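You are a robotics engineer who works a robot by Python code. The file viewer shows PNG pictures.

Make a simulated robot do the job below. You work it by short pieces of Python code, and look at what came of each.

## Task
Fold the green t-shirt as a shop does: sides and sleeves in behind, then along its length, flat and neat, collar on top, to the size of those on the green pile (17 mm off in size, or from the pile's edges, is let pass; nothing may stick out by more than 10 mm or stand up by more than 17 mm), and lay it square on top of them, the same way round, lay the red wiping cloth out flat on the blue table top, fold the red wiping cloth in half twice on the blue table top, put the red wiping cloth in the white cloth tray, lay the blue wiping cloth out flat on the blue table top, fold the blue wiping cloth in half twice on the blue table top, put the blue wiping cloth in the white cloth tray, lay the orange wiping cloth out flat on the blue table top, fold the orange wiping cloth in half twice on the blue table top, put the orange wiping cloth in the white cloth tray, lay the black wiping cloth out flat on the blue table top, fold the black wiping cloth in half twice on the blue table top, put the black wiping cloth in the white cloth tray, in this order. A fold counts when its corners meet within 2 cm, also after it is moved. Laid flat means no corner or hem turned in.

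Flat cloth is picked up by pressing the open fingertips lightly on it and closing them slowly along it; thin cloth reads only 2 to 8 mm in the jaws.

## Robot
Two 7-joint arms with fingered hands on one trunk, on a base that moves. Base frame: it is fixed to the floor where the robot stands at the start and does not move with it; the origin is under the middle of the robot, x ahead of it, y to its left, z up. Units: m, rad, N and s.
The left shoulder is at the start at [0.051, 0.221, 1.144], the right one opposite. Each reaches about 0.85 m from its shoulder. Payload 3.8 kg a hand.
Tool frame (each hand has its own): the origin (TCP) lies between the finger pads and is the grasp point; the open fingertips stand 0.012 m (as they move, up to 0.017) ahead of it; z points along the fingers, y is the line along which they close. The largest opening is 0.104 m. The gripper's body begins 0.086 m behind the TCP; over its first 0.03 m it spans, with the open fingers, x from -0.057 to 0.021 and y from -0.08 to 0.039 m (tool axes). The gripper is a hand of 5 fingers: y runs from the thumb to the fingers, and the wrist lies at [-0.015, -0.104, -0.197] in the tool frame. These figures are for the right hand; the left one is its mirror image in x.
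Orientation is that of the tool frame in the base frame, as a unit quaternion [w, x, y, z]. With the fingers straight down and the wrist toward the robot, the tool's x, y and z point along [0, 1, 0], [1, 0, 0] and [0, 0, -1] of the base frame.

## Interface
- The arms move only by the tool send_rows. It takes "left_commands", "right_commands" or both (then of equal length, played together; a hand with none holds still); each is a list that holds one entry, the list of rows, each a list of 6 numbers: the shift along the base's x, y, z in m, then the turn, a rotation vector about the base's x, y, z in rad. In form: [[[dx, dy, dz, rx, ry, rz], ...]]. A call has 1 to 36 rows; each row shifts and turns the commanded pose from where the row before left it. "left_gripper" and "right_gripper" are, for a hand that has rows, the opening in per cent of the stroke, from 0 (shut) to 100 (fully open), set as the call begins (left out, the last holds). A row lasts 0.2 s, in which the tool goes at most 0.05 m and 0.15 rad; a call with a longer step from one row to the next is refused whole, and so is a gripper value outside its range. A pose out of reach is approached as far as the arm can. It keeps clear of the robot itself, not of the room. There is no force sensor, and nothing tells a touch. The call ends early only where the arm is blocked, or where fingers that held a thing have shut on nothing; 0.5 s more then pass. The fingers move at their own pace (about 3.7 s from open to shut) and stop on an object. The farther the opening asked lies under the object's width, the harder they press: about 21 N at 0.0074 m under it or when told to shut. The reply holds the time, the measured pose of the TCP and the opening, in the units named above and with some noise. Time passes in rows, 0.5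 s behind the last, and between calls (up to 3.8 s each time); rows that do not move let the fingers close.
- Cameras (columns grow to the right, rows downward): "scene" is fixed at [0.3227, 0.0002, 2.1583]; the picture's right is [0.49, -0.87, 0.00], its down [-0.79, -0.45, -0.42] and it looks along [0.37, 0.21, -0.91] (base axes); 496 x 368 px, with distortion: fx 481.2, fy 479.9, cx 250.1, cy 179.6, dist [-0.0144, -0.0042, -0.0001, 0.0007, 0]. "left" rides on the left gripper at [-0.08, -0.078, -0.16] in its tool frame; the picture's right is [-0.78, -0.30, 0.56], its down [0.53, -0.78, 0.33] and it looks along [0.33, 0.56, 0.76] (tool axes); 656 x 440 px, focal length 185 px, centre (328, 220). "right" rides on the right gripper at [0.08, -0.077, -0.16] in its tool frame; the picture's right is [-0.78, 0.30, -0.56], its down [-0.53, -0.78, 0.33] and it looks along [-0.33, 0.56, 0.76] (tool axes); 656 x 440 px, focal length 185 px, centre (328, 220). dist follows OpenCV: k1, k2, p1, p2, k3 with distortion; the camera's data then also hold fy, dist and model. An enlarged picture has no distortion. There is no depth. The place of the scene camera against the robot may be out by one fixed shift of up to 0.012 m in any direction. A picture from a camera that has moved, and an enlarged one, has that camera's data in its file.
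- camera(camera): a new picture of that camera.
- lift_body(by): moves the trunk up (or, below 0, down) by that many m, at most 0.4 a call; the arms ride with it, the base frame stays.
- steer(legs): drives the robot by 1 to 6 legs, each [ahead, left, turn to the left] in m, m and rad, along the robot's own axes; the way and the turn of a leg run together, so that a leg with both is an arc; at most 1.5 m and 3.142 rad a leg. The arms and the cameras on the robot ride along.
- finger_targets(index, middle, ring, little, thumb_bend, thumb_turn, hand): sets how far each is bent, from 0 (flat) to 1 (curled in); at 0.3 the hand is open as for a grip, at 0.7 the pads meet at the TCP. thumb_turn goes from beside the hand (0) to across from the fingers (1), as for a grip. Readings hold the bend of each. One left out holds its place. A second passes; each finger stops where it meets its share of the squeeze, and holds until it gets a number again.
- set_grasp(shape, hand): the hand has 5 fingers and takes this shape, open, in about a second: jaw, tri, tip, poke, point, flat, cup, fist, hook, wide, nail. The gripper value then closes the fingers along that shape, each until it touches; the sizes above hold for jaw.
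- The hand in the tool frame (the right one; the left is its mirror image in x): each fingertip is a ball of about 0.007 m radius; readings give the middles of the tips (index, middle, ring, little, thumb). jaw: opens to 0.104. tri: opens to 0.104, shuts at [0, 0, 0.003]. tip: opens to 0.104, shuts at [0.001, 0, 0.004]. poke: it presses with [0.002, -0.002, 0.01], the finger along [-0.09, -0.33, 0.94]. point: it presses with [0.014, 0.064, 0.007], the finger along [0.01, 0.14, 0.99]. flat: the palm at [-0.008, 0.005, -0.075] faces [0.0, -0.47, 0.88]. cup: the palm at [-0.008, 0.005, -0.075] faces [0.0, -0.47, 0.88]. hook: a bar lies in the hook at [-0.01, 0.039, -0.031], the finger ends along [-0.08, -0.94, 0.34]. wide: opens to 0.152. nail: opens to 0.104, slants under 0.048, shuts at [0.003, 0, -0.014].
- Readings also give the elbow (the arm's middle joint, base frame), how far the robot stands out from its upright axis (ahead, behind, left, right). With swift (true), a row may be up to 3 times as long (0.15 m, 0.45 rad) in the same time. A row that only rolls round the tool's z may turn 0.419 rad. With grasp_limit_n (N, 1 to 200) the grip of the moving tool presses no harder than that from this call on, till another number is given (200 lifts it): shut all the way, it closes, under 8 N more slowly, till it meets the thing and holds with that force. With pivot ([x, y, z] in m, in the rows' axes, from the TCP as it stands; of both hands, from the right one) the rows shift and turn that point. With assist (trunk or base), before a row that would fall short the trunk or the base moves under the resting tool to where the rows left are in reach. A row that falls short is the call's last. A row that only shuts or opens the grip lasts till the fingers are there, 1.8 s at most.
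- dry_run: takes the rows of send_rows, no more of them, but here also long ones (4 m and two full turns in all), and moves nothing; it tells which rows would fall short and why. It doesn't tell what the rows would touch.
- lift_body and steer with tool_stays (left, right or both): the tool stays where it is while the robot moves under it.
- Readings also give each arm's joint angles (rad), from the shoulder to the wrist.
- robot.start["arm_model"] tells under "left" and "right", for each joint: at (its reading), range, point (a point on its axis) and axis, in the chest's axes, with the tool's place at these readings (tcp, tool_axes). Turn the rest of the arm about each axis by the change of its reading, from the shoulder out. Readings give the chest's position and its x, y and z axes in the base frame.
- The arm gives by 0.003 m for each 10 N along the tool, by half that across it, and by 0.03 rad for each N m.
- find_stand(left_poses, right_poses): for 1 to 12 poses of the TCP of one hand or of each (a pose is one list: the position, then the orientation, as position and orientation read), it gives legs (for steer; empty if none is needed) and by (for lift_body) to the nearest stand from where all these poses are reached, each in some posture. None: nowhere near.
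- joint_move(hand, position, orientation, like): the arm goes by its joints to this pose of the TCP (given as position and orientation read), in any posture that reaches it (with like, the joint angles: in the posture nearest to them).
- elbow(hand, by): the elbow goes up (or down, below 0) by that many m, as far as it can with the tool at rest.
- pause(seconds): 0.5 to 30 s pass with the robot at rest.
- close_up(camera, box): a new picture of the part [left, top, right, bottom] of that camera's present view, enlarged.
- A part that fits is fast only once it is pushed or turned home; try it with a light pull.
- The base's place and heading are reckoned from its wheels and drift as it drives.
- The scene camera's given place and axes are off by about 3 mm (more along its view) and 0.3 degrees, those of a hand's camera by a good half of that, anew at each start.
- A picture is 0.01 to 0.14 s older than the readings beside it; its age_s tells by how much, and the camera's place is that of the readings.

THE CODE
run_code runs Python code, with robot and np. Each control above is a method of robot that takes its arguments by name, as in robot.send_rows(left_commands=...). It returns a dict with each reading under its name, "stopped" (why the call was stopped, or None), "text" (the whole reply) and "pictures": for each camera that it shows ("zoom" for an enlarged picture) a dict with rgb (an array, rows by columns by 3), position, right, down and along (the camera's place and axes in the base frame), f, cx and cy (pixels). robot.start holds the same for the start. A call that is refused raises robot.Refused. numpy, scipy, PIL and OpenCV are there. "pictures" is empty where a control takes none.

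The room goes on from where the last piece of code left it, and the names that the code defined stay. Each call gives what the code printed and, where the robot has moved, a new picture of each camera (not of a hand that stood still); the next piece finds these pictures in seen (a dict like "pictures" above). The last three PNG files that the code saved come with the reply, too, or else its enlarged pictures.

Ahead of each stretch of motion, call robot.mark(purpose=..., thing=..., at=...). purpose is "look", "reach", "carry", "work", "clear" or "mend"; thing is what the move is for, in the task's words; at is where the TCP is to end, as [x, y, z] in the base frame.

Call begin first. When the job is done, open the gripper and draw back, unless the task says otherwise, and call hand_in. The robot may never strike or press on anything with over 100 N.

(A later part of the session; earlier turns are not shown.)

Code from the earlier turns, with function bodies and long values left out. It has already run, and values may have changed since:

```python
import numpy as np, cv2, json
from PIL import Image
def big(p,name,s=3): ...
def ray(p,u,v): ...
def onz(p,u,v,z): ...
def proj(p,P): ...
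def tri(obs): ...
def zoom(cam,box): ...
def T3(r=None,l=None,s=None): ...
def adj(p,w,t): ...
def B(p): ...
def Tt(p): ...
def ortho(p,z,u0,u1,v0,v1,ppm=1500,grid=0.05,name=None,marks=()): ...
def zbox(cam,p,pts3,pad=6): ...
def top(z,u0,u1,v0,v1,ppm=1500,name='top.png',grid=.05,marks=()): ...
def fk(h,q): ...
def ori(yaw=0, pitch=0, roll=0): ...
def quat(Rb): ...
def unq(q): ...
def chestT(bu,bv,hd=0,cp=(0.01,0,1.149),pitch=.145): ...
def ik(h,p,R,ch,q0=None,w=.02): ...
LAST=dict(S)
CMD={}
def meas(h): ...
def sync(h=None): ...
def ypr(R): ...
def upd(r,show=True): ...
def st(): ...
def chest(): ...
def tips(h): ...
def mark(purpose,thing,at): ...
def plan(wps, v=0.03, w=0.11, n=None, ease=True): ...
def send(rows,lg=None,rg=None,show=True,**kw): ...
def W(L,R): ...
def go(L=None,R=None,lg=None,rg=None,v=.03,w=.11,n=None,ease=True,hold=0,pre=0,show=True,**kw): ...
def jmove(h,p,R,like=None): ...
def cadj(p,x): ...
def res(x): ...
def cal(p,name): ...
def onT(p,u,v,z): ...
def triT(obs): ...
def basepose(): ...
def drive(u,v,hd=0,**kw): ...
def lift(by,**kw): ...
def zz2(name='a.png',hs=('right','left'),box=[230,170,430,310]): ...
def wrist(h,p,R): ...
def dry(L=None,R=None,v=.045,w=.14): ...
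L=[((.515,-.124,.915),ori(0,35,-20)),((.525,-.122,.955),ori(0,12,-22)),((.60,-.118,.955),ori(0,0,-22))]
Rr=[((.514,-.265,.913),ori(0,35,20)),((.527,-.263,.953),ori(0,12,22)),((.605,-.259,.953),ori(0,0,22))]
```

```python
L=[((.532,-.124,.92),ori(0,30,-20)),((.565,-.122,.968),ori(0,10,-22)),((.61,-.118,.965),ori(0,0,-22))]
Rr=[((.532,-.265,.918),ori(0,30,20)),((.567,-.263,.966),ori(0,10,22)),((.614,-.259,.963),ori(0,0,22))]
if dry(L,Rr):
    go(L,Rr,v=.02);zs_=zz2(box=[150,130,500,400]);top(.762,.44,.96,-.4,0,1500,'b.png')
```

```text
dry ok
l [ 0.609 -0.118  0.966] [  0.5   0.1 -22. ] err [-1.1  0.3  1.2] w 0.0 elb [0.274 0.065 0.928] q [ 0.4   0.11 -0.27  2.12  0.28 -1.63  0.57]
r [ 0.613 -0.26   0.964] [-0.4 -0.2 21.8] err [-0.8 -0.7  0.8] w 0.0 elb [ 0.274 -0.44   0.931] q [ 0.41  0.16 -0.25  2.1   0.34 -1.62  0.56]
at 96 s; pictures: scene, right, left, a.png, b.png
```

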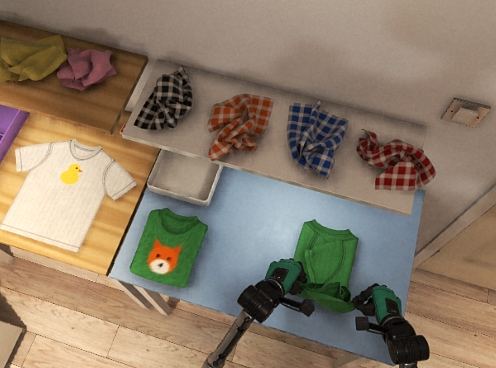

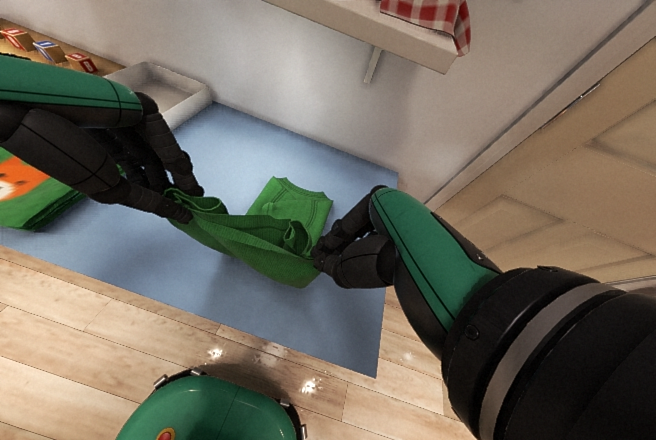

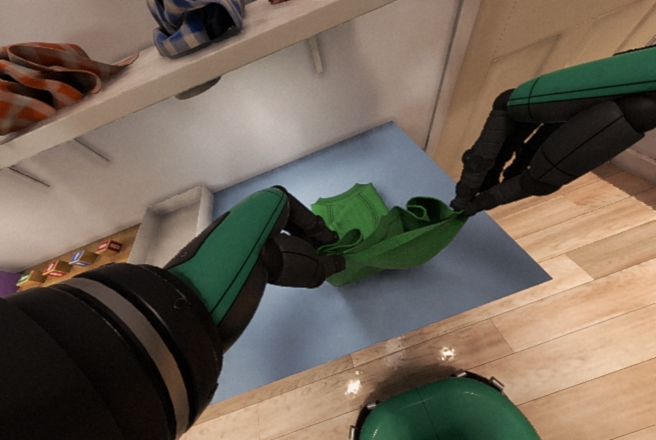

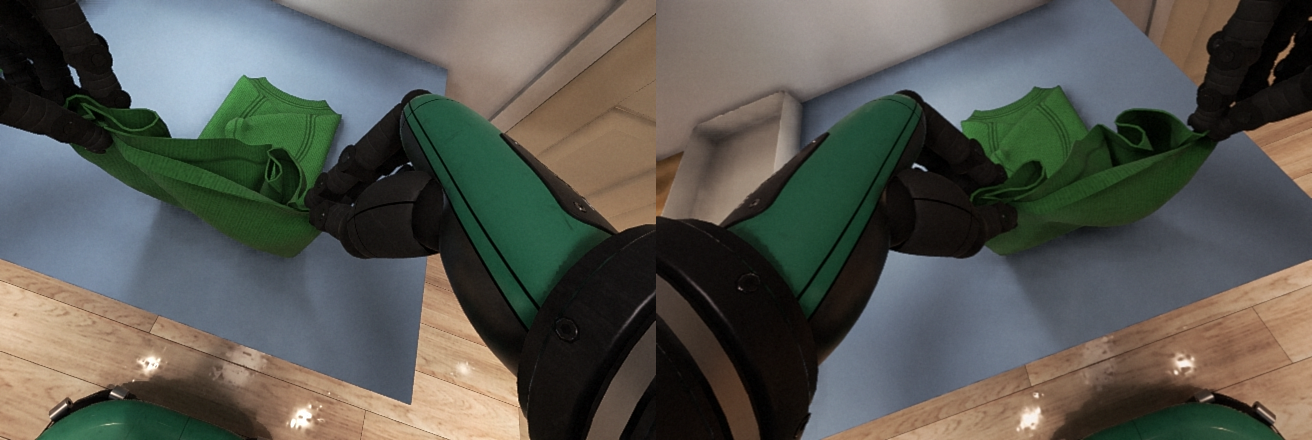

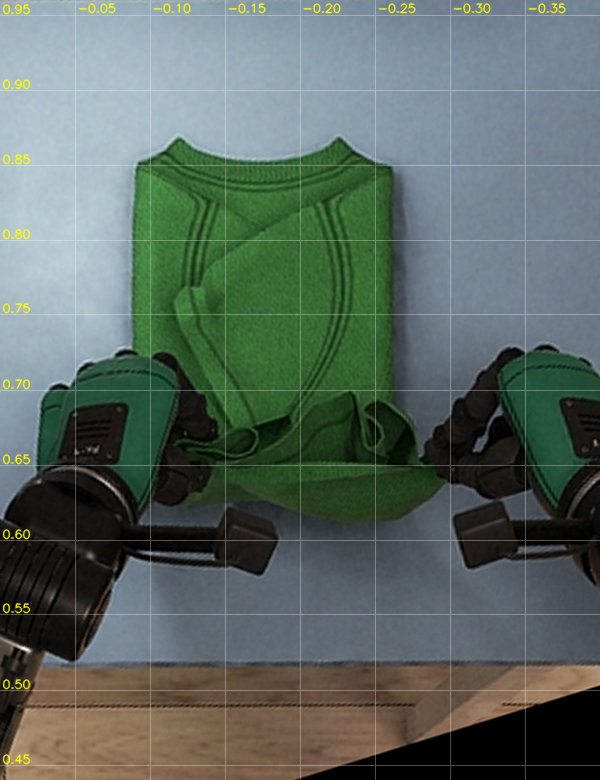

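```python
mark('work','green t-shirt',(.835,-.259,.80))
go(L=[((.635,-.111,.935),ori(0,-2,-22))],R=[((.64,-.260,.935),ori(0,-2,22))],v=.02,show=False)
drive(.22,-.178)
L=[((.79,-.109,.875),ori(0,-6,-22)),((.822,-.108,.825),ori(0,-13,-22)),((.830,-.108,.802),ori(0,-17,-22))]
Rr=[((.796,-.259,.875),ori(0,-6,22)),((.83,-.259,.825),ori(0,-13,22)),((.838,-.259,.802),ori(0,-17,22))]
print([wrist('right',p,R) for p,R in Rr])
if dry(L,Rr):
    go(L,Rr,v=.018);zs_=zz2(box=[150,130,500,400]);top(.772,.55,.96,-.36,0,1900,'b.png')
```

```text
l [ 0.732 -0.11   0.937] [  0.4  -1.8 -22. ] err [0. 0. 0.] w 0.0 elb [0.385 0.098 0.939] q [ 0.45  0.23 -0.32  1.98  0.39 -1.52  0.63]
r [ 0.737 -0.26   0.937] [-0.2 -2.  22.3] err [0. 0. 0.] w 0.0 elb [ 0.385 -0.453  0.938] q [ 0.45  0.2  -0.28  1.96  0.4  -1.52  0.58]
base [ 0.217 -0.183 -0.002] [0.56, 0.39, 0.34, 0.36]
[array([ 0.711, -0.347,  1.062]), array([ 0.768, -0.347,  1.021]), array([ 0.79 , -0.347,  1.002])]
dry ok
l [ 0.832 -0.108  0.801] [  0.  -17.1 -22. ] err [ 1.9  0.2 -1.3] w 0.0 elb [0.471 0.081 0.998] q [ 0.82  0.19 -0.52  1.07  0.65 -1.2   0.51]
r [ 0.839 -0.259  0.802] [  0.1 -17.1  22.1] err [ 1.3 -0.2 -0.1] w 0.0 elb [ 0.476 -0.443  1.006] q [ 0.86  0.19 -0.55  1.01  0.68 -1.18  0.49]
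at 103 s; pictures: scene, right, left, a.png, b.png
```

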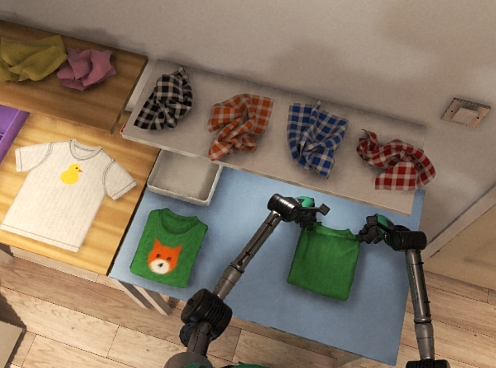

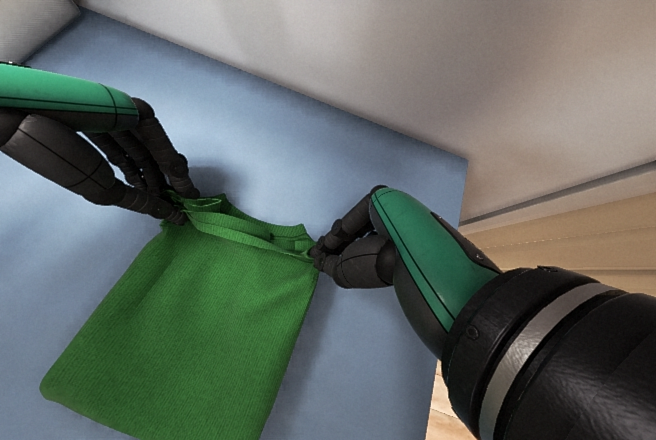

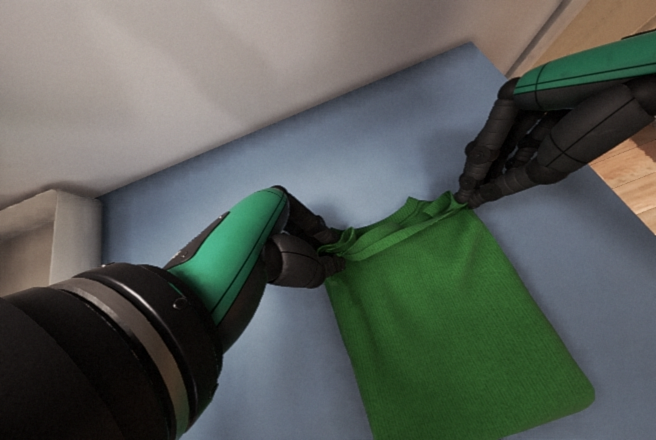

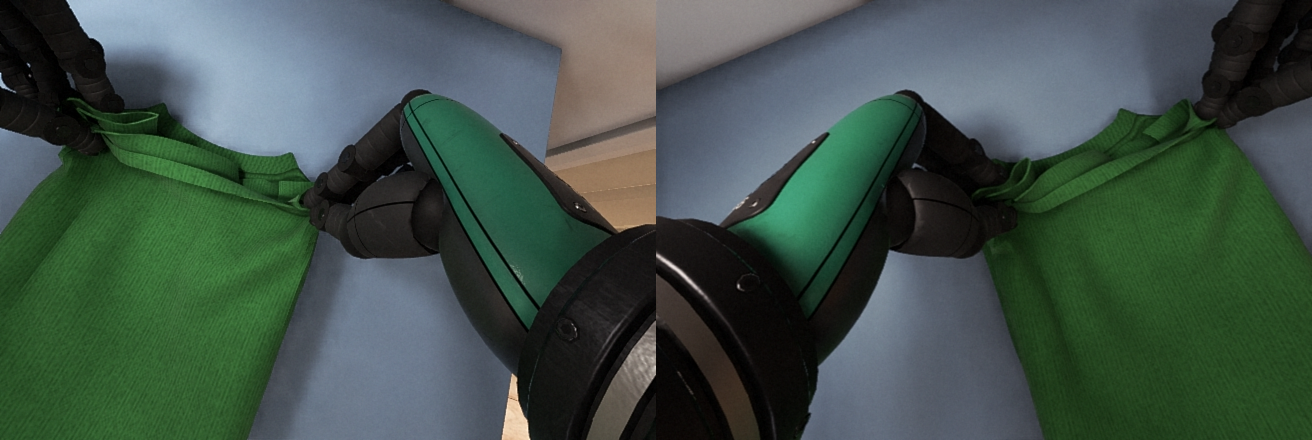

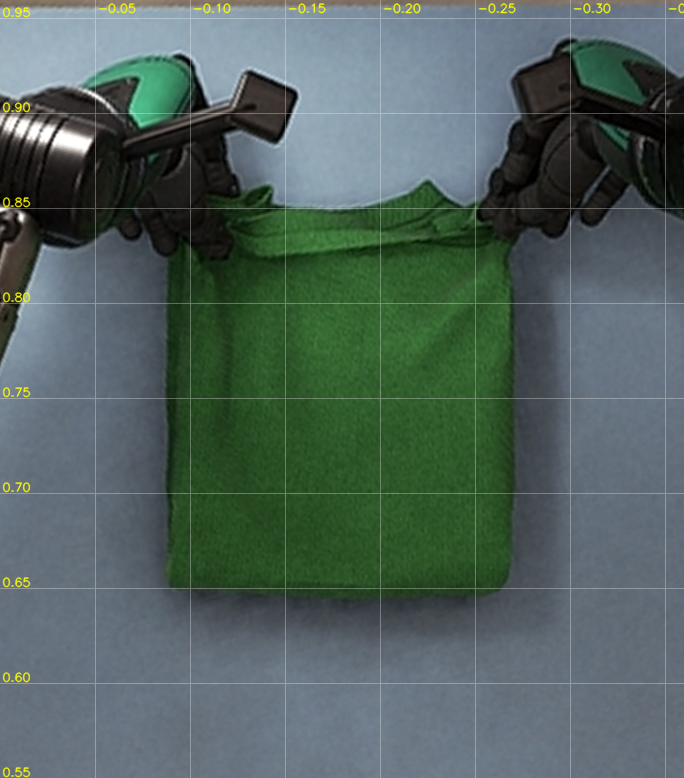

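```python
go(L=[((.829,-.107,.795),ori(0,-19,-22))],R=[((.837,-.255,.795),ori(0,-19,22))],n=2,show=False)
mark('clear','green t-shirt',(.76,-.28,.86))
L=[((.845,-.106,.796),None),((.862,-.103,.803),ori(0,-10,-22)),((.85,-.085,.83),ori(0,5,-22)),((.72,.04,.87),ori(-20,15,-15))]
Rr=[((.853,-.256,.796),None),((.87,-.259,.803),ori(0,-10,22)),((.855,-.27,.83),ori(0,5,22)),((.76,-.31,.87),ori(0,10,10))]
print([wrist('right',p,R if R is not None else CMD['right'][1]) for p,R in Rr])
if dry(L,Rr):
    go(L[:2],Rr[:2],lg=20,rg=20,v=.008,pre=3,show=False);go(L[2:],Rr[2:],v=.03)
    zs_=zz2(box=[100,100,550,400]);top(.772,.55,.96,-.36,0,1900,'b.png')
```

```text
[array([ 0.812, -0.344,  0.997]), array([ 0.798, -0.347,  0.995]), array([ 0.736, -0.358,  0.997]), array([ 0.624, -0.359,  1.04 ])]
dry ok
l [0.722 0.04  0.869] [-20.2  15.1 -15. ] err [ 2.1 -0.2 -0.9] w 0.0213 elb [0.294 0.263 1.009] q [ 0.12  0.88 -0.21  1.93  1.11 -0.75  0.02]
r [ 0.76  -0.31   0.869] [ 0.  10.1  9.9] err [ 0.5 -0.5 -0.9] w 0.0213 elb [ 0.36  -0.539  0.959] q [ 0.4   0.54 -0.52  1.93  0.27 -1.14  0.72]
at 109 s; pictures: scene, right, left, a.png, b.png
```

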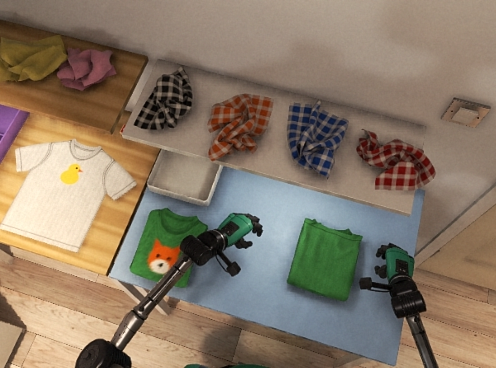

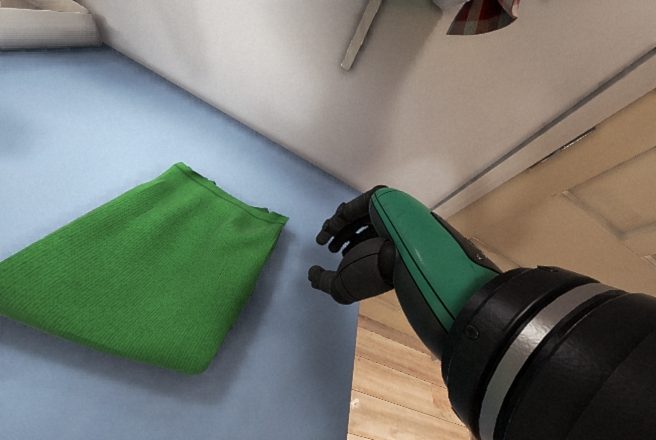

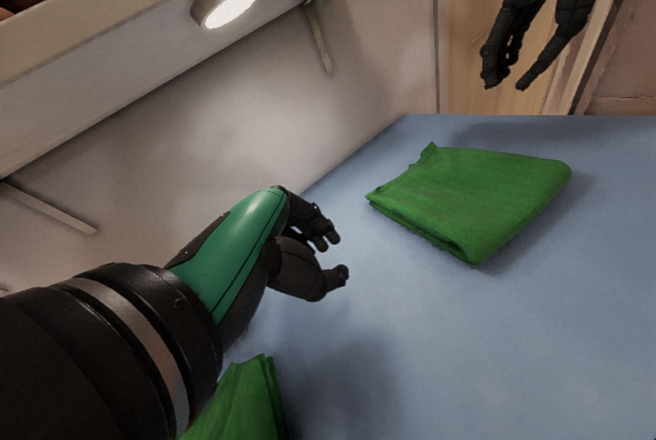

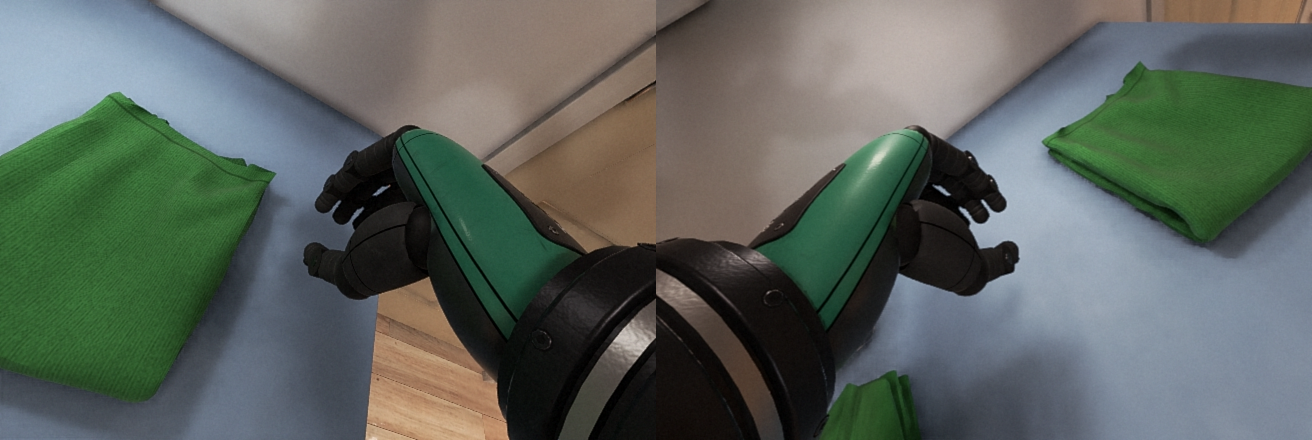

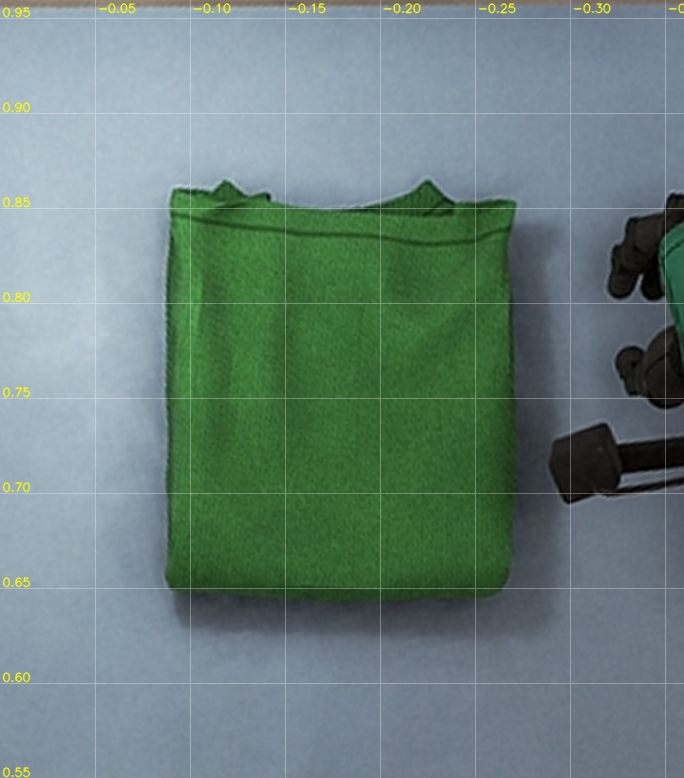

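```python
for h,y0,y1,c1 in(('right',-35,145,(.595,-.13)),('left',35,-145,(.595,-.13))):
    q=LAST[h+'_joint angles'];print(h)
    for s in np.linspace(0,1,7):
        c=np.array([.752,-.179])*(1-s)+s*np.array(c1)
        q,e,el,wr=ik(h,(*c,.78),ori(y0+(y1-y0)*s),chest(),q);print(q,round(e,4),el,wr)
path=[((.752,-.179,.83),ori(-35)),((.752,-.179,.78),ori(-35))]+[((*(np.array([.752,-.179])*(1-s)+s*np.array([.595,-.13])),.78),ori(-35+180*s)) for s in(.25,.5,.75,1)]
dry(R=path)
```

```text
right
[ 0.782  0.048 -1.049  1.29  -0.036 -1.619  1.533] 0.0 [ 0.455 -0.391  0.981] [ 0.658 -0.131  0.977]
[ 0.597  0.18  -0.94   1.569 -0.036 -1.384  1.027] 0.0 [ 0.413 -0.431  0.951] [ 0.621 -0.177  0.977]
[ 0.478  0.257 -0.82   1.696  0.202 -1.176  0.432] 0.0 [ 0.384 -0.455  0.939] [ 0.611 -0.22   0.977]
[ 0.459  0.282 -0.742  1.691  0.592 -1.137 -0.217] 0.0 [ 0.38  -0.464  0.939] [ 0.626 -0.249  0.977]
[ 0.534  0.265 -0.745  1.586  0.938 -1.27  -0.786] 0.0 [ 0.399 -0.459  0.947] [ 0.653 -0.252  0.977]
[ 0.658  0.207 -0.827  1.43   1.155 -1.477 -1.242] 0.0 [ 0.43  -0.441  0.964] [ 0.679 -0.226  0.977]
[ 0.783  0.112 -0.961  1.27   1.257 -1.688 -1.634] 0.0 [ 0.457 -0.411  0.983] [ 0.689 -0.178  0.977]
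left
[ 0.809  0.082 -1.09   1.306  0.014 -1.622  1.565] 0.0001 [0.461 0.038 0.986] [ 0.658 -0.226  0.977]
[ 0.59   0.248 -0.934  1.618 -0.003 -1.378  1.028] 0.0 [0.412 0.089 0.952] [ 0.621 -0.165  0.977]
[ 0.435  0.345 -0.762  1.762  0.257 -1.162  0.39 ] 0.0 [0.374 0.12  0.939] [ 0.611 -0.105  0.977]
[ 0.39   0.387 -0.639  1.764  0.678 -1.144 -0.302] 0.0 [0.363 0.134 0.94 ] [ 0.626 -0.06   0.977]
[ 0.446  0.393 -0.612  1.675  1.018 -1.32  -0.888] 0.0 [0.377 0.136 0.947] [ 0.653 -0.041  0.977]
[ 0.55   0.37  -0.672  1.557  1.198 -1.568 -1.341] 0.0 [0.403 0.129 0.958] [ 0.679 -0.05   0.977]
[ 0.647  0.33  -0.785  1.474  1.249 -1.811 -1.723] 0.0 [0.426 0.115 0.968] [ 0.689 -0.082  0.977]
dry ok
at 109 s; pictures: scene
```

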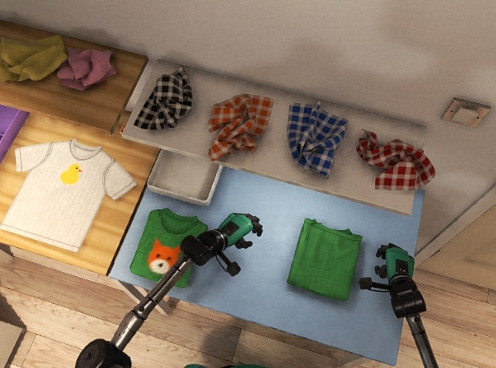

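```python
c0=np.array([.752,-.179]);c1=np.array([.597,-.13])
mark('reach','green t-shirt',(*c0,.78))
go(L=[((.66,.09,.875),None),((.60,.12,.875),ori(-25,15,-15))],R=[((.755,-.22,.85),ori(-22,4,3)),((*c0,.815),ori(-35,1))],rg=100,v=.018,hold=4,show=False)
go(R=[((*c0,.779),None)],v=.008)
print(tips('right'));zz2(hs=['right'],box=[100,100,550,400])
```

```text
l [0.602 0.12  0.874] [-25.   15.1 -14.9] err [ 2.1  0.5 -0.9] w 0.0213 elb [0.168 0.283 1.056] q [-0.64  0.92  0.47  2.13  1.59 -0.75 -0.47]
r [ 0.753 -0.179  0.779] [-35.    0.9  -0.3] err [ 0.8  0.3 -0.4] w 0.0966 elb [ 0.436 -0.373  0.965] q [ 0.69 -0.02 -0.92  1.29 -0.21 -1.61  1.44]
[[ 0.804 -0.207  0.776]
 [ 0.795 -0.222  0.776]
 [ 0.787 -0.236  0.78 ]
 [ 0.772 -0.246  0.797]
 [ 0.705 -0.145  0.776]]
at 114 s; pictures: scene, right, left, a.png
```

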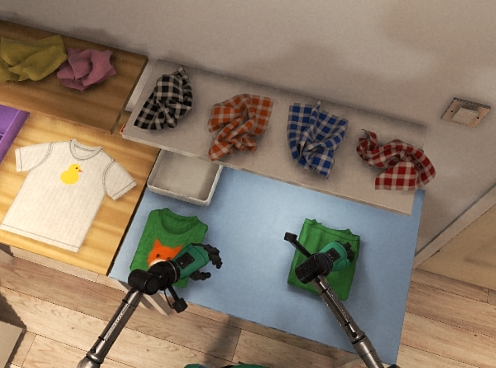

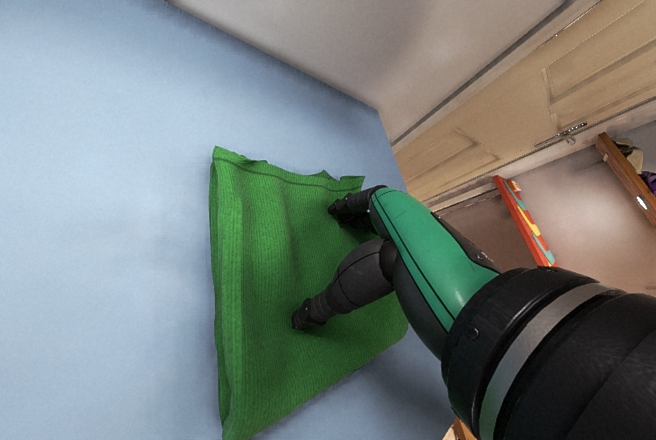

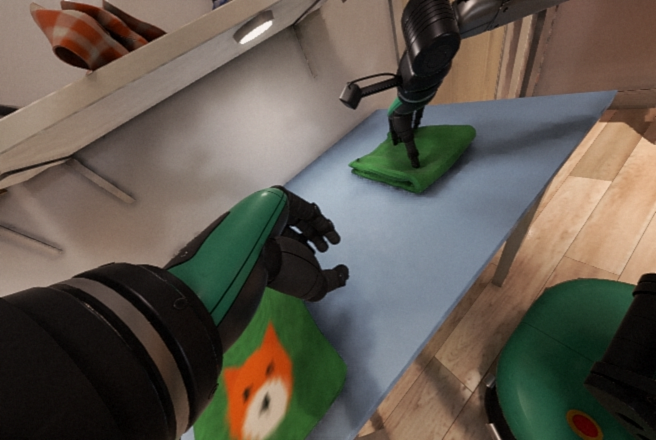

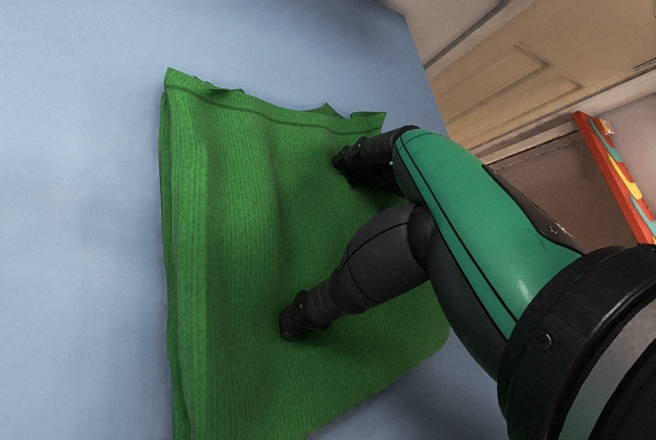

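```python
def rotp(s,z=.777): return ((*(c0*(1-s)+s*c1),z),ori(-35+180*s,1))
mark('work','green t-shirt',(*c1,.777))
go(R=[rotp(0),rotp(.2)],v=.01,w=.09)
zz2(hs=['right'],box=[100,100,550,400])
```

```text
l [0.602 0.121 0.874] [-25.   15.1 -14.9] err [ 2.   0.6 -0.9] w 0.0213 elb [0.168 0.283 1.057] q [-0.64  0.92  0.47  2.13  1.59 -0.75 -0.47]
r [ 0.721 -0.17   0.777] [ 1.   0.9 -0.3] err [ 0.4 -0.4 -0.3] w 0.0952 elb [ 0.418 -0.449  0.956] q [ 0.62  0.24 -1.    1.61  0.03 -1.32  0.99]
at 117 s; pictures: scene, right, a.png
```

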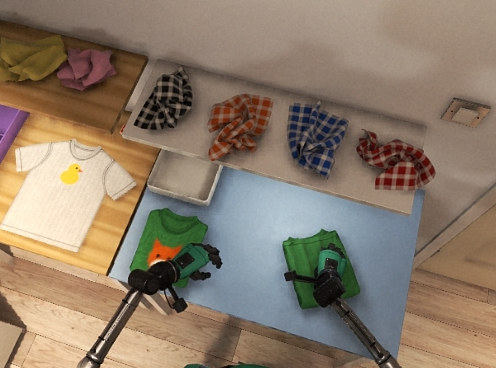

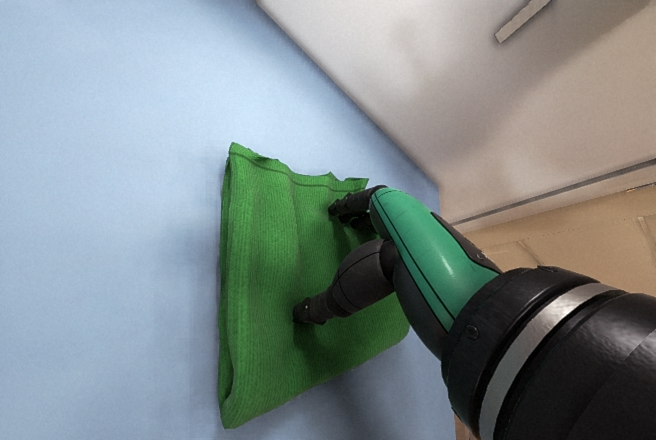

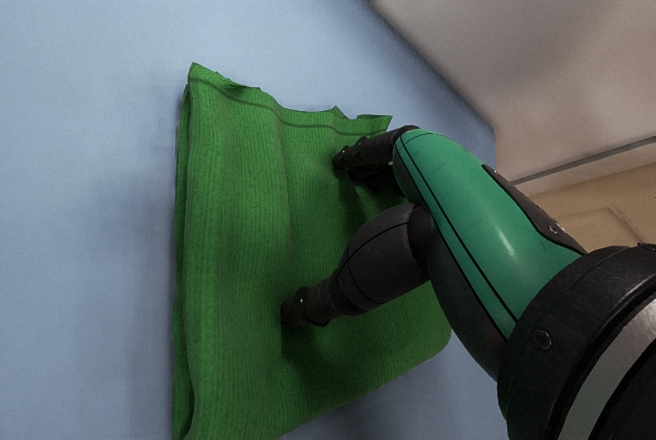

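```python
go(R=[rotp(.4),rotp(.6)],v=.01,w=.09)
zz2(hs=['right'],box=[100,100,550,400])
```

```text
l [0.602 0.12  0.874] [-25.   15.1 -14.9] err [ 1.9  0.5 -0.9] w 0.0213 elb [0.168 0.283 1.057] q [-0.64  0.92  0.47  2.13  1.59 -0.75 -0.47]
r [ 0.66  -0.15   0.777] [72.8  0.7 -0.1] err [ 1.  -0.  -0.1] w 0.0916 elb [ 0.446 -0.519  1.006] q [ 0.83  0.5  -1.19  1.63  1.07 -0.9  -0.35]
at 123 s; pictures: scene, right, a.png
```

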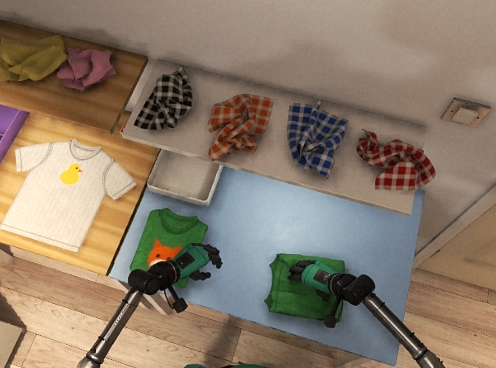

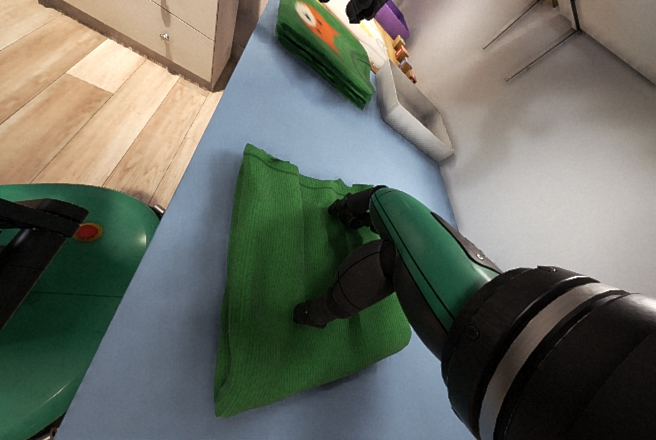

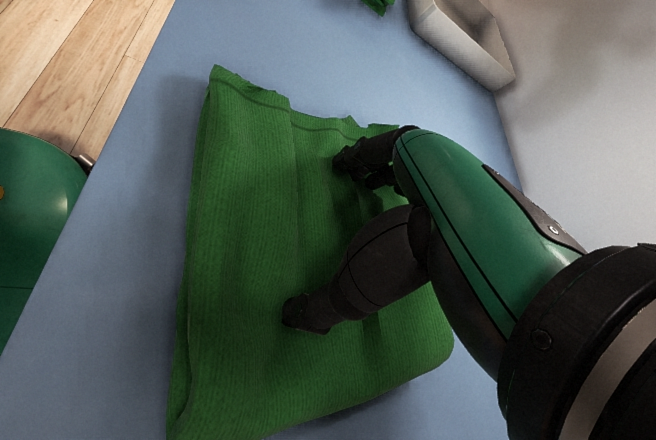

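```python
top(.775,.5,.8,-.32,0,2400,'b.png');za=zoom('left',[330,90,500,210]);big(za,'a.png',1)
```

```text
at 127 s; pictures: b.png, a.png
```

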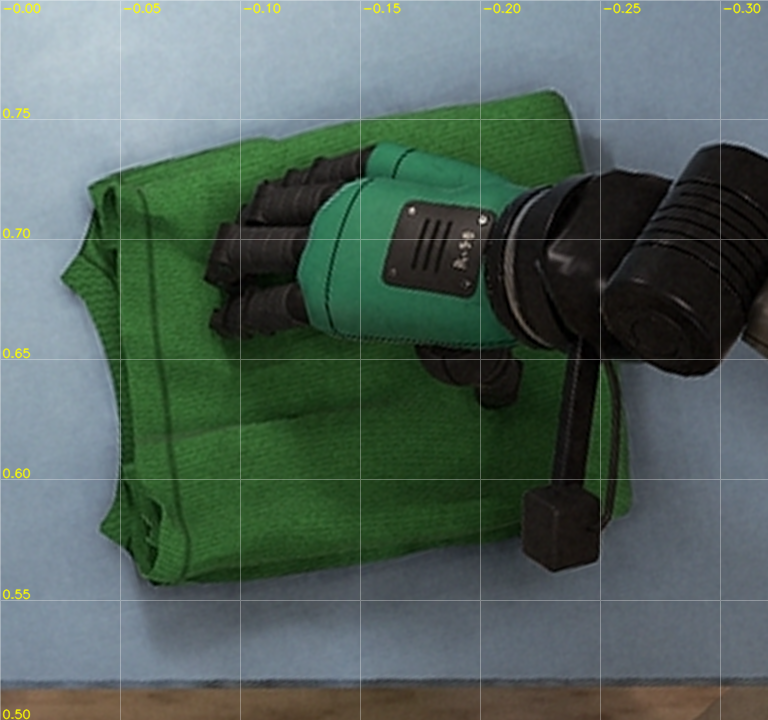

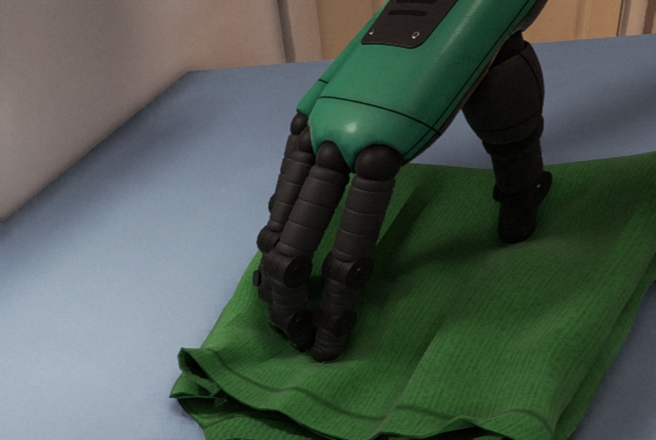

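```python
path=[((.652,-.14,.777),ori(100,1)),((.645,-.135,.777),ori(130,1)),((.640,-.13,.777),ori(156,1))]
if dry(R=path):
    go(R=path,v=.01,w=.09)
    top(.775,.48,.8,-.3,0.02,2400,'b.png');zz2(hs=['right'],box=[100,100,550,400])
```

```text
dry ok
l [0.602 0.121 0.874] [-25.   15.1 -14.9] err [ 1.9  0.6 -0.9] w 0.0213 elb [0.168 0.283 1.057] q [-0.64  0.92  0.47  2.13  1.59 -0.75 -0.47]
r [ 0.641 -0.13   0.777] [155.8   0.6  -0. ] err [ 0.6  0.5 -0.2] w 0.0907 elb [ 0.508 -0.377  1.047] q [ 1.09  0.01 -1.29  0.86  1.58 -1.63 -1.94]
at 134 s; pictures: scene, right, b.png, a.png
```

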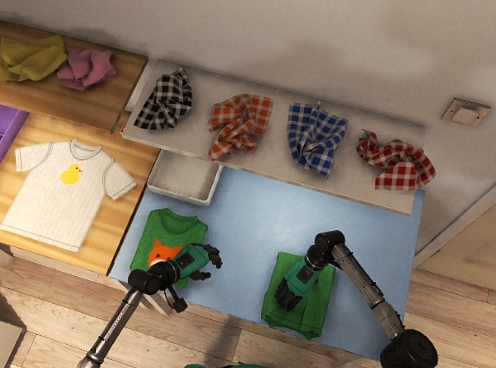

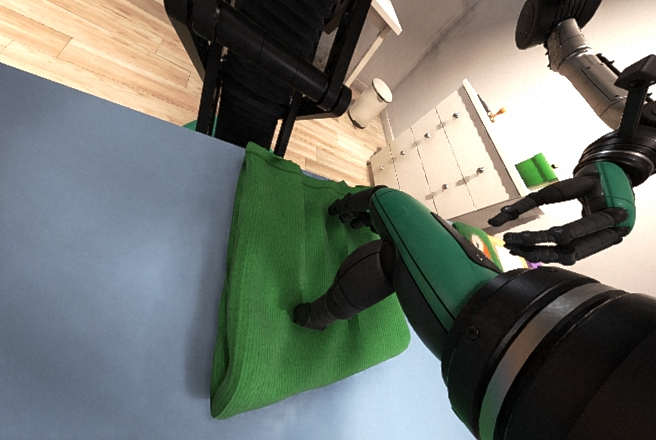

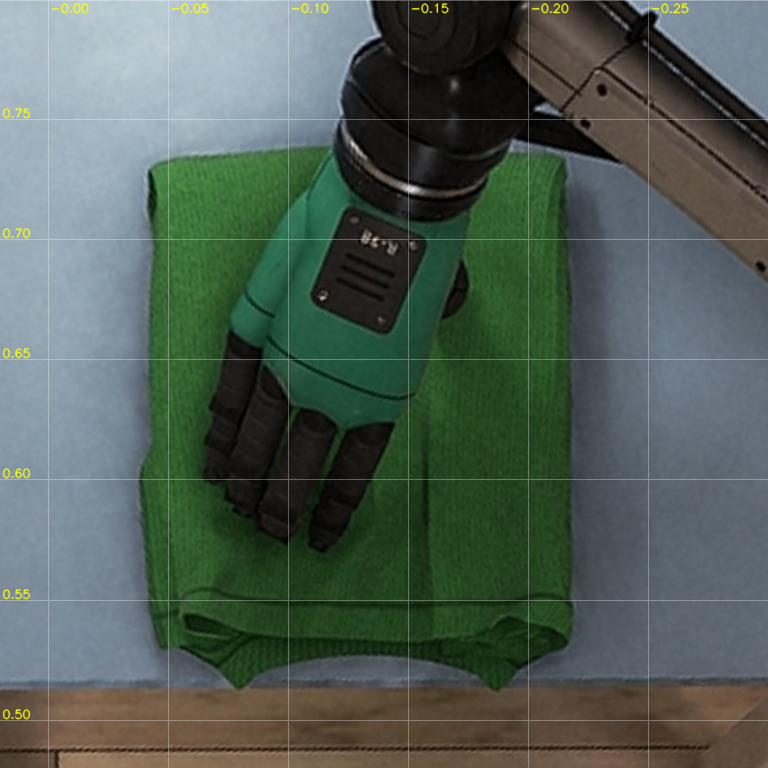

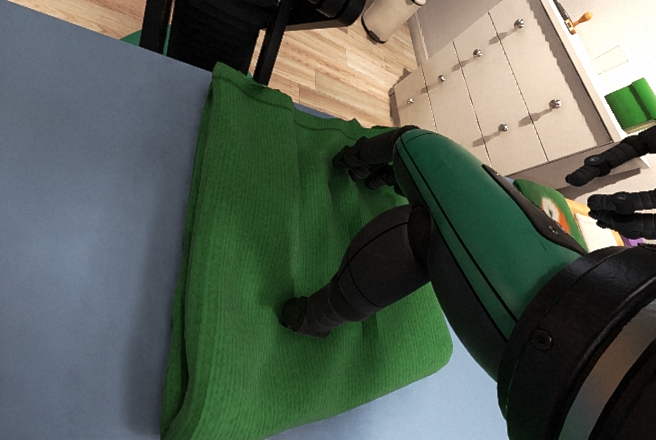

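```python
mark('work','green t-shirt',(.603,-.13,.777))
go(R=[((.603,-.13,.777),None)],v=.01,show=False)
mark('clear','green t-shirt',(.62,-.24,.85))
go(R=[((.603,-.13,.815),None),((.61,-.17,.845),ori(120,3)),((.63,-.24,.85),ori(60,15,5))],v=.025,w=.13)
top(.775,.45,.77,-.3,0.02,2400,'b.png')
```

```text
l [0.602 0.12  0.874] [-25.   15.1 -14.9] err [ 2.   0.5 -0.9] w 0.0213 elb [0.168 0.283 1.057] q [-0.64  0.92  0.47  2.13  1.59 -0.75 -0.47]
r [ 0.63  -0.24   0.849] [59.8 15.2  5.2] err [ 0.5 -0.3 -0.8] w 0.0955 elb [ 0.361 -0.629  1.043] q [ 0.6   0.97 -0.95  2.04  1.26 -0.65 -0.29]
at 140 s; pictures: scene, right, b.png
```

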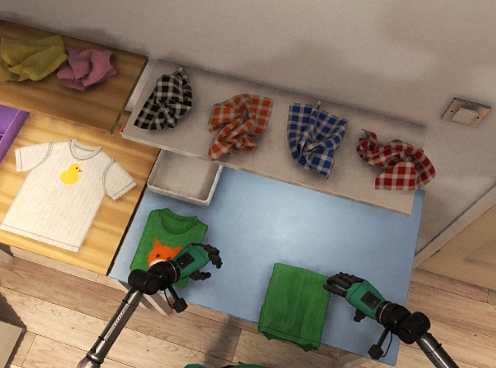

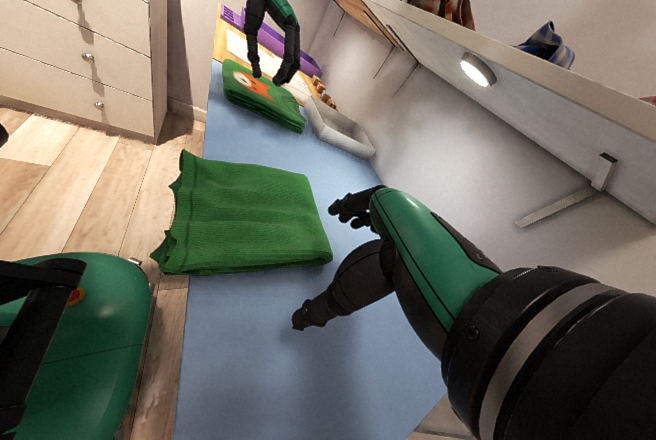

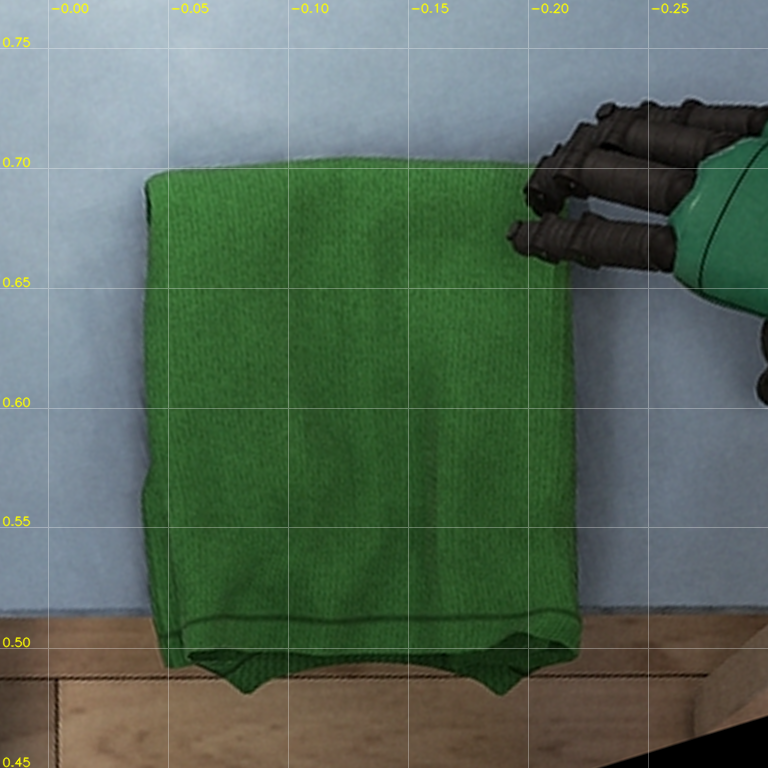

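```python
mark('reach','green t-shirt',(.508,-.198,.762))
drive(.08,-.133)
RL=ori(0,70,-21);RR=ori(0,70,21)
L=[((.45,.02,.82),ori(-10,45,-18)),((.455,-.068,.765),RL)];Rr=[((.46,-.20,.81),ori(25,45,15)),((.455,-.198,.765),RR)]
if dry(L+[((.507,-.068,.762),RL)],Rr+[((.507,-.198,.762),RR)]):
    go(L,Rr,lg=55,rg=55,v=.025);zs_=zz2(box=[150,150,450,350])
```

```text
l [0.468 0.171 0.874] [-24.9  14.9 -14.9] err [0. 0. 0.] w 0.0213 elb [0.034 0.332 1.057] q [-0.64  0.93  0.47  2.13  1.59 -0.75 -0.46]
r [ 0.497 -0.189  0.849] [60.1 15.   5.1] err [0. 0. 0.] w 0.0955 elb [ 0.228 -0.579  1.043] q [ 0.6   0.97 -0.95  2.04  1.26 -0.65 -0.29]
base [ 0.091 -0.127 -0.002] [0.48, 0.35, 0.54, 0.52]
left hand would fall short: row 9, 10, 11 (row 9: the arm would meet the robot's body; short by 0.008 m and 0.035 rad; another posture of the arm reaches the last pose; with assist the robot looks for a place from which the rows are in reach)
right hand would fall short: row 10, 11 (row 10: the arm would meet the robot's body; short by 0.009 m and 0.122 rad; another posture of the arm reaches the last pose; with assist the robot looks for a place from which the rows are in reach)
at 143 s; pictures: scene, right, left
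```

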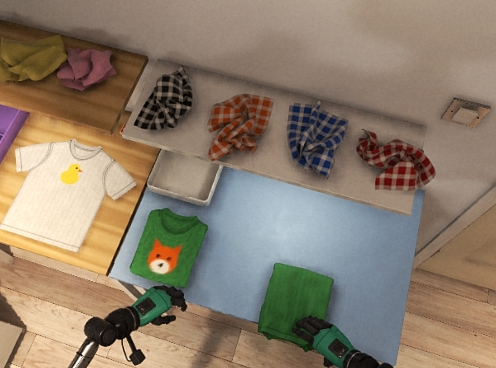

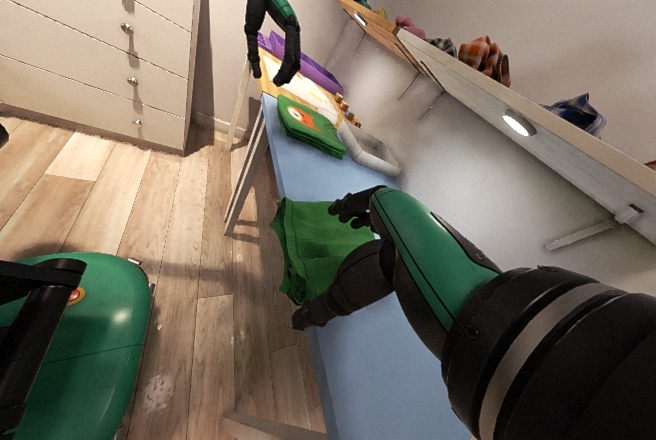

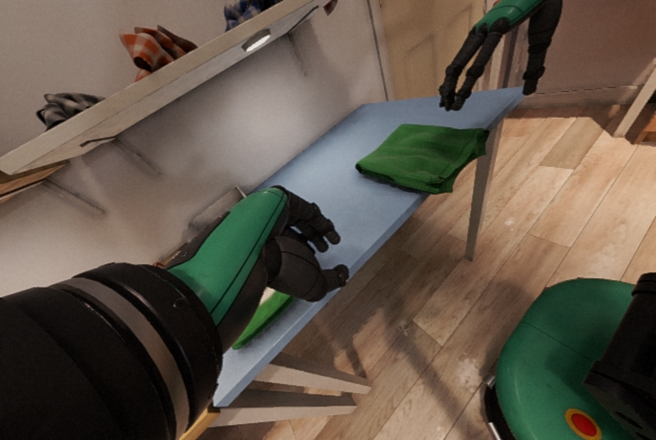

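```python
for pt,u in((66,.468),(62,.468),(58,.468)):
    RL=ori(0,pt,-22);RR=ori(0,pt,22);print(pt)
    L=[((.46,.02,.82),ori(-10,40,-18)),((u,-.068,.767),RL)];Rr=[((.465,-.20,.815),ori(25,42,15)),((u,-.198,.767),RR)]
    dry(L+[((.507,-.068,.762),RL)],Rr+[((.507,-.198,.762),RR)])
za=zoom('right',[240,70,400,330]);zb=zoom('left',[340,100,510,210])
Image.fromarray(np.hstack([ortho(za,.772,.45,.77,-.26,0,2200,.02),ortho(zb,.772,.45,.77,-.26,0,2200,.02)])).save('b.png')
```

```text
66
left hand would fall short: row 8, 9 (row 8: the arm would meet the robot's body; short by 0.004 m and 0.017 rad; another posture of the arm reaches the last pose; with assist the robot looks for a place from which the rows are in reach)
right hand would fall short: row 9 (row 9: the arm would meet the robot's body; short by 0.01 m and 0.122 rad; another posture of the arm reaches the last pose; with assist the robot looks for a place from which the rows are in reach)
62
left hand would fall short: row 9 (row 9: the arm would meet the robot's body; short by 0.014 m and 0.087 rad; another posture of the arm reaches the last pose; with assist the robot looks for a place from which the rows are in reach)
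right hand would fall short: row 9 (row 9: the arm would meet the robot's body; short by 0.008 m and 0.087 rad; another posture of the arm reaches the last pose; with assist the robot looks for a place from which the rows are in reach)
58
left hand would fall short: row 9 (row 9: the arm would meet the robot's body; short by 0.009 m and 0.052 rad; another posture of the arm reaches the last pose; with assist the robot looks for a place from which the rows are in reach)
right hand would fall short: row 9 (row 9: the arm would meet the robot's body; short by 0.004 m and 0.052 rad; another posture of the arm reaches the last pose; with assist the robot looks for a place from which the rows are in reach)
at 145 s; pictures: scene, b.png
```

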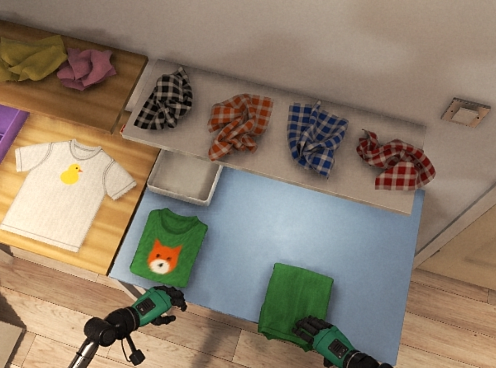

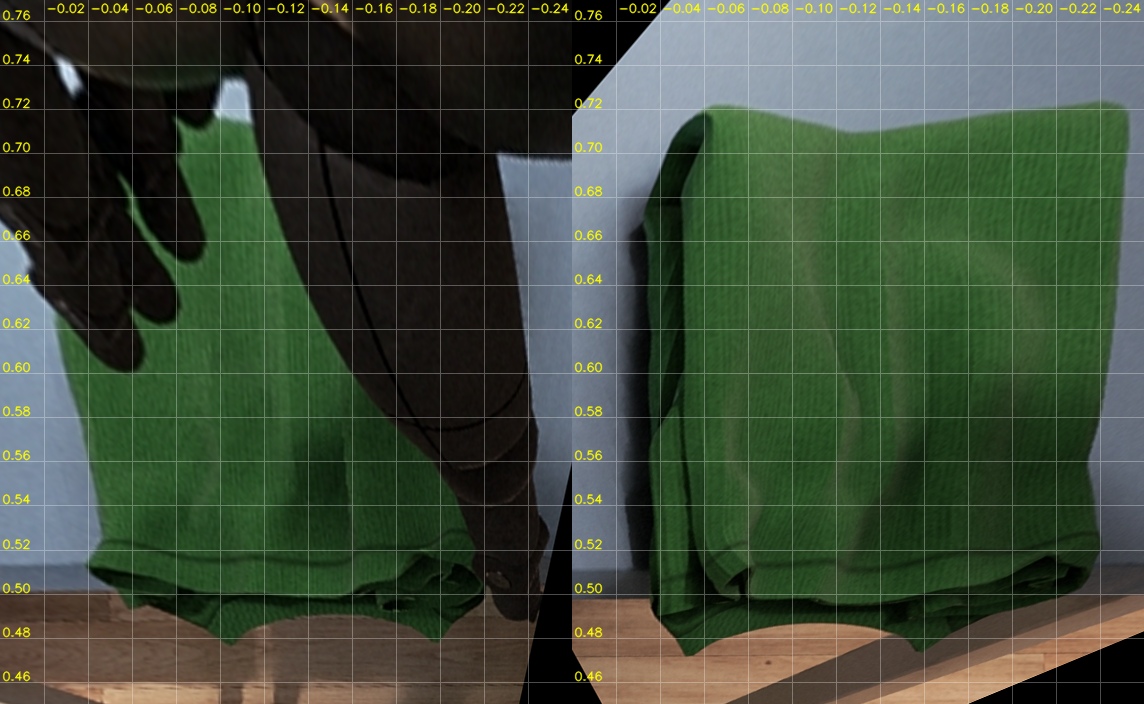

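```python
drive(.02,-.133)
RL=ori(0,70,-22);RR=ori(0,70,22)
L=[((.42,.02,.82),ori(-10,45,-18)),((.455,-.068,.762),RL)];Rr=[((.43,-.20,.81),ori(25,45,15)),((.455,-.198,.762),RR)]
if dry(L+[((.507,-.068,.762),RL)],Rr+[((.507,-.198,.762),RR)]):
    go(L,Rr,lg=58,rg=58,v=.025);zs_=zz2(box=[150,150,450,350]);print(tips('left'),tips('right'))
```

```text
l [0.397 0.166 0.874] [-24.9  14.9 -14.9] err [0. 0. 0.] w 0.0213 elb [-0.037  0.325  1.057] q [-0.64  0.93  0.47  2.13  1.59 -0.75 -0.46]
r [ 0.427 -0.194  0.849] [60.2 15.   5.1] err [0. 0. 0.] w 0.0955 elb [ 0.158 -0.585  1.043] q [ 0.6   0.97 -0.95  2.04  1.26 -0.65 -0.29]
base [ 0.019 -0.137  0.004] [0.48, 0.39, 0.54, 0.52]
dry ok
l [ 0.455 -0.068  0.763] [  0.6  70.2 -22.7] err [-0.5 -0.4  0.7] w 0.0608 elb [0.049 0.187 0.922] q [ 0.    0.43 -0.8   1.38  0.74  0.96 -0.28]
r [ 0.455 -0.198  0.762] [-0.2 70.1 22.1] err [ 0.  -0.1 -0.1] w 0.0594 elb [ 0.022 -0.426  0.913] q [-0.1   0.29 -0.59  1.37  0.45  0.88 -0.14]
[[ 0.467 -0.075  0.797]
 [ 0.474 -0.059  0.795]
 [ 0.477 -0.043  0.796]
 [ 0.473 -0.023  0.799]
 [ 0.444 -0.07   0.725]] [[ 0.469 -0.191  0.796]
 [ 0.475 -0.207  0.794]
 [ 0.479 -0.223  0.794]
 [ 0.473 -0.242  0.798]
 [ 0.445 -0.197  0.725]]
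at 153 s; pictures: scene, right, left, a.png
```

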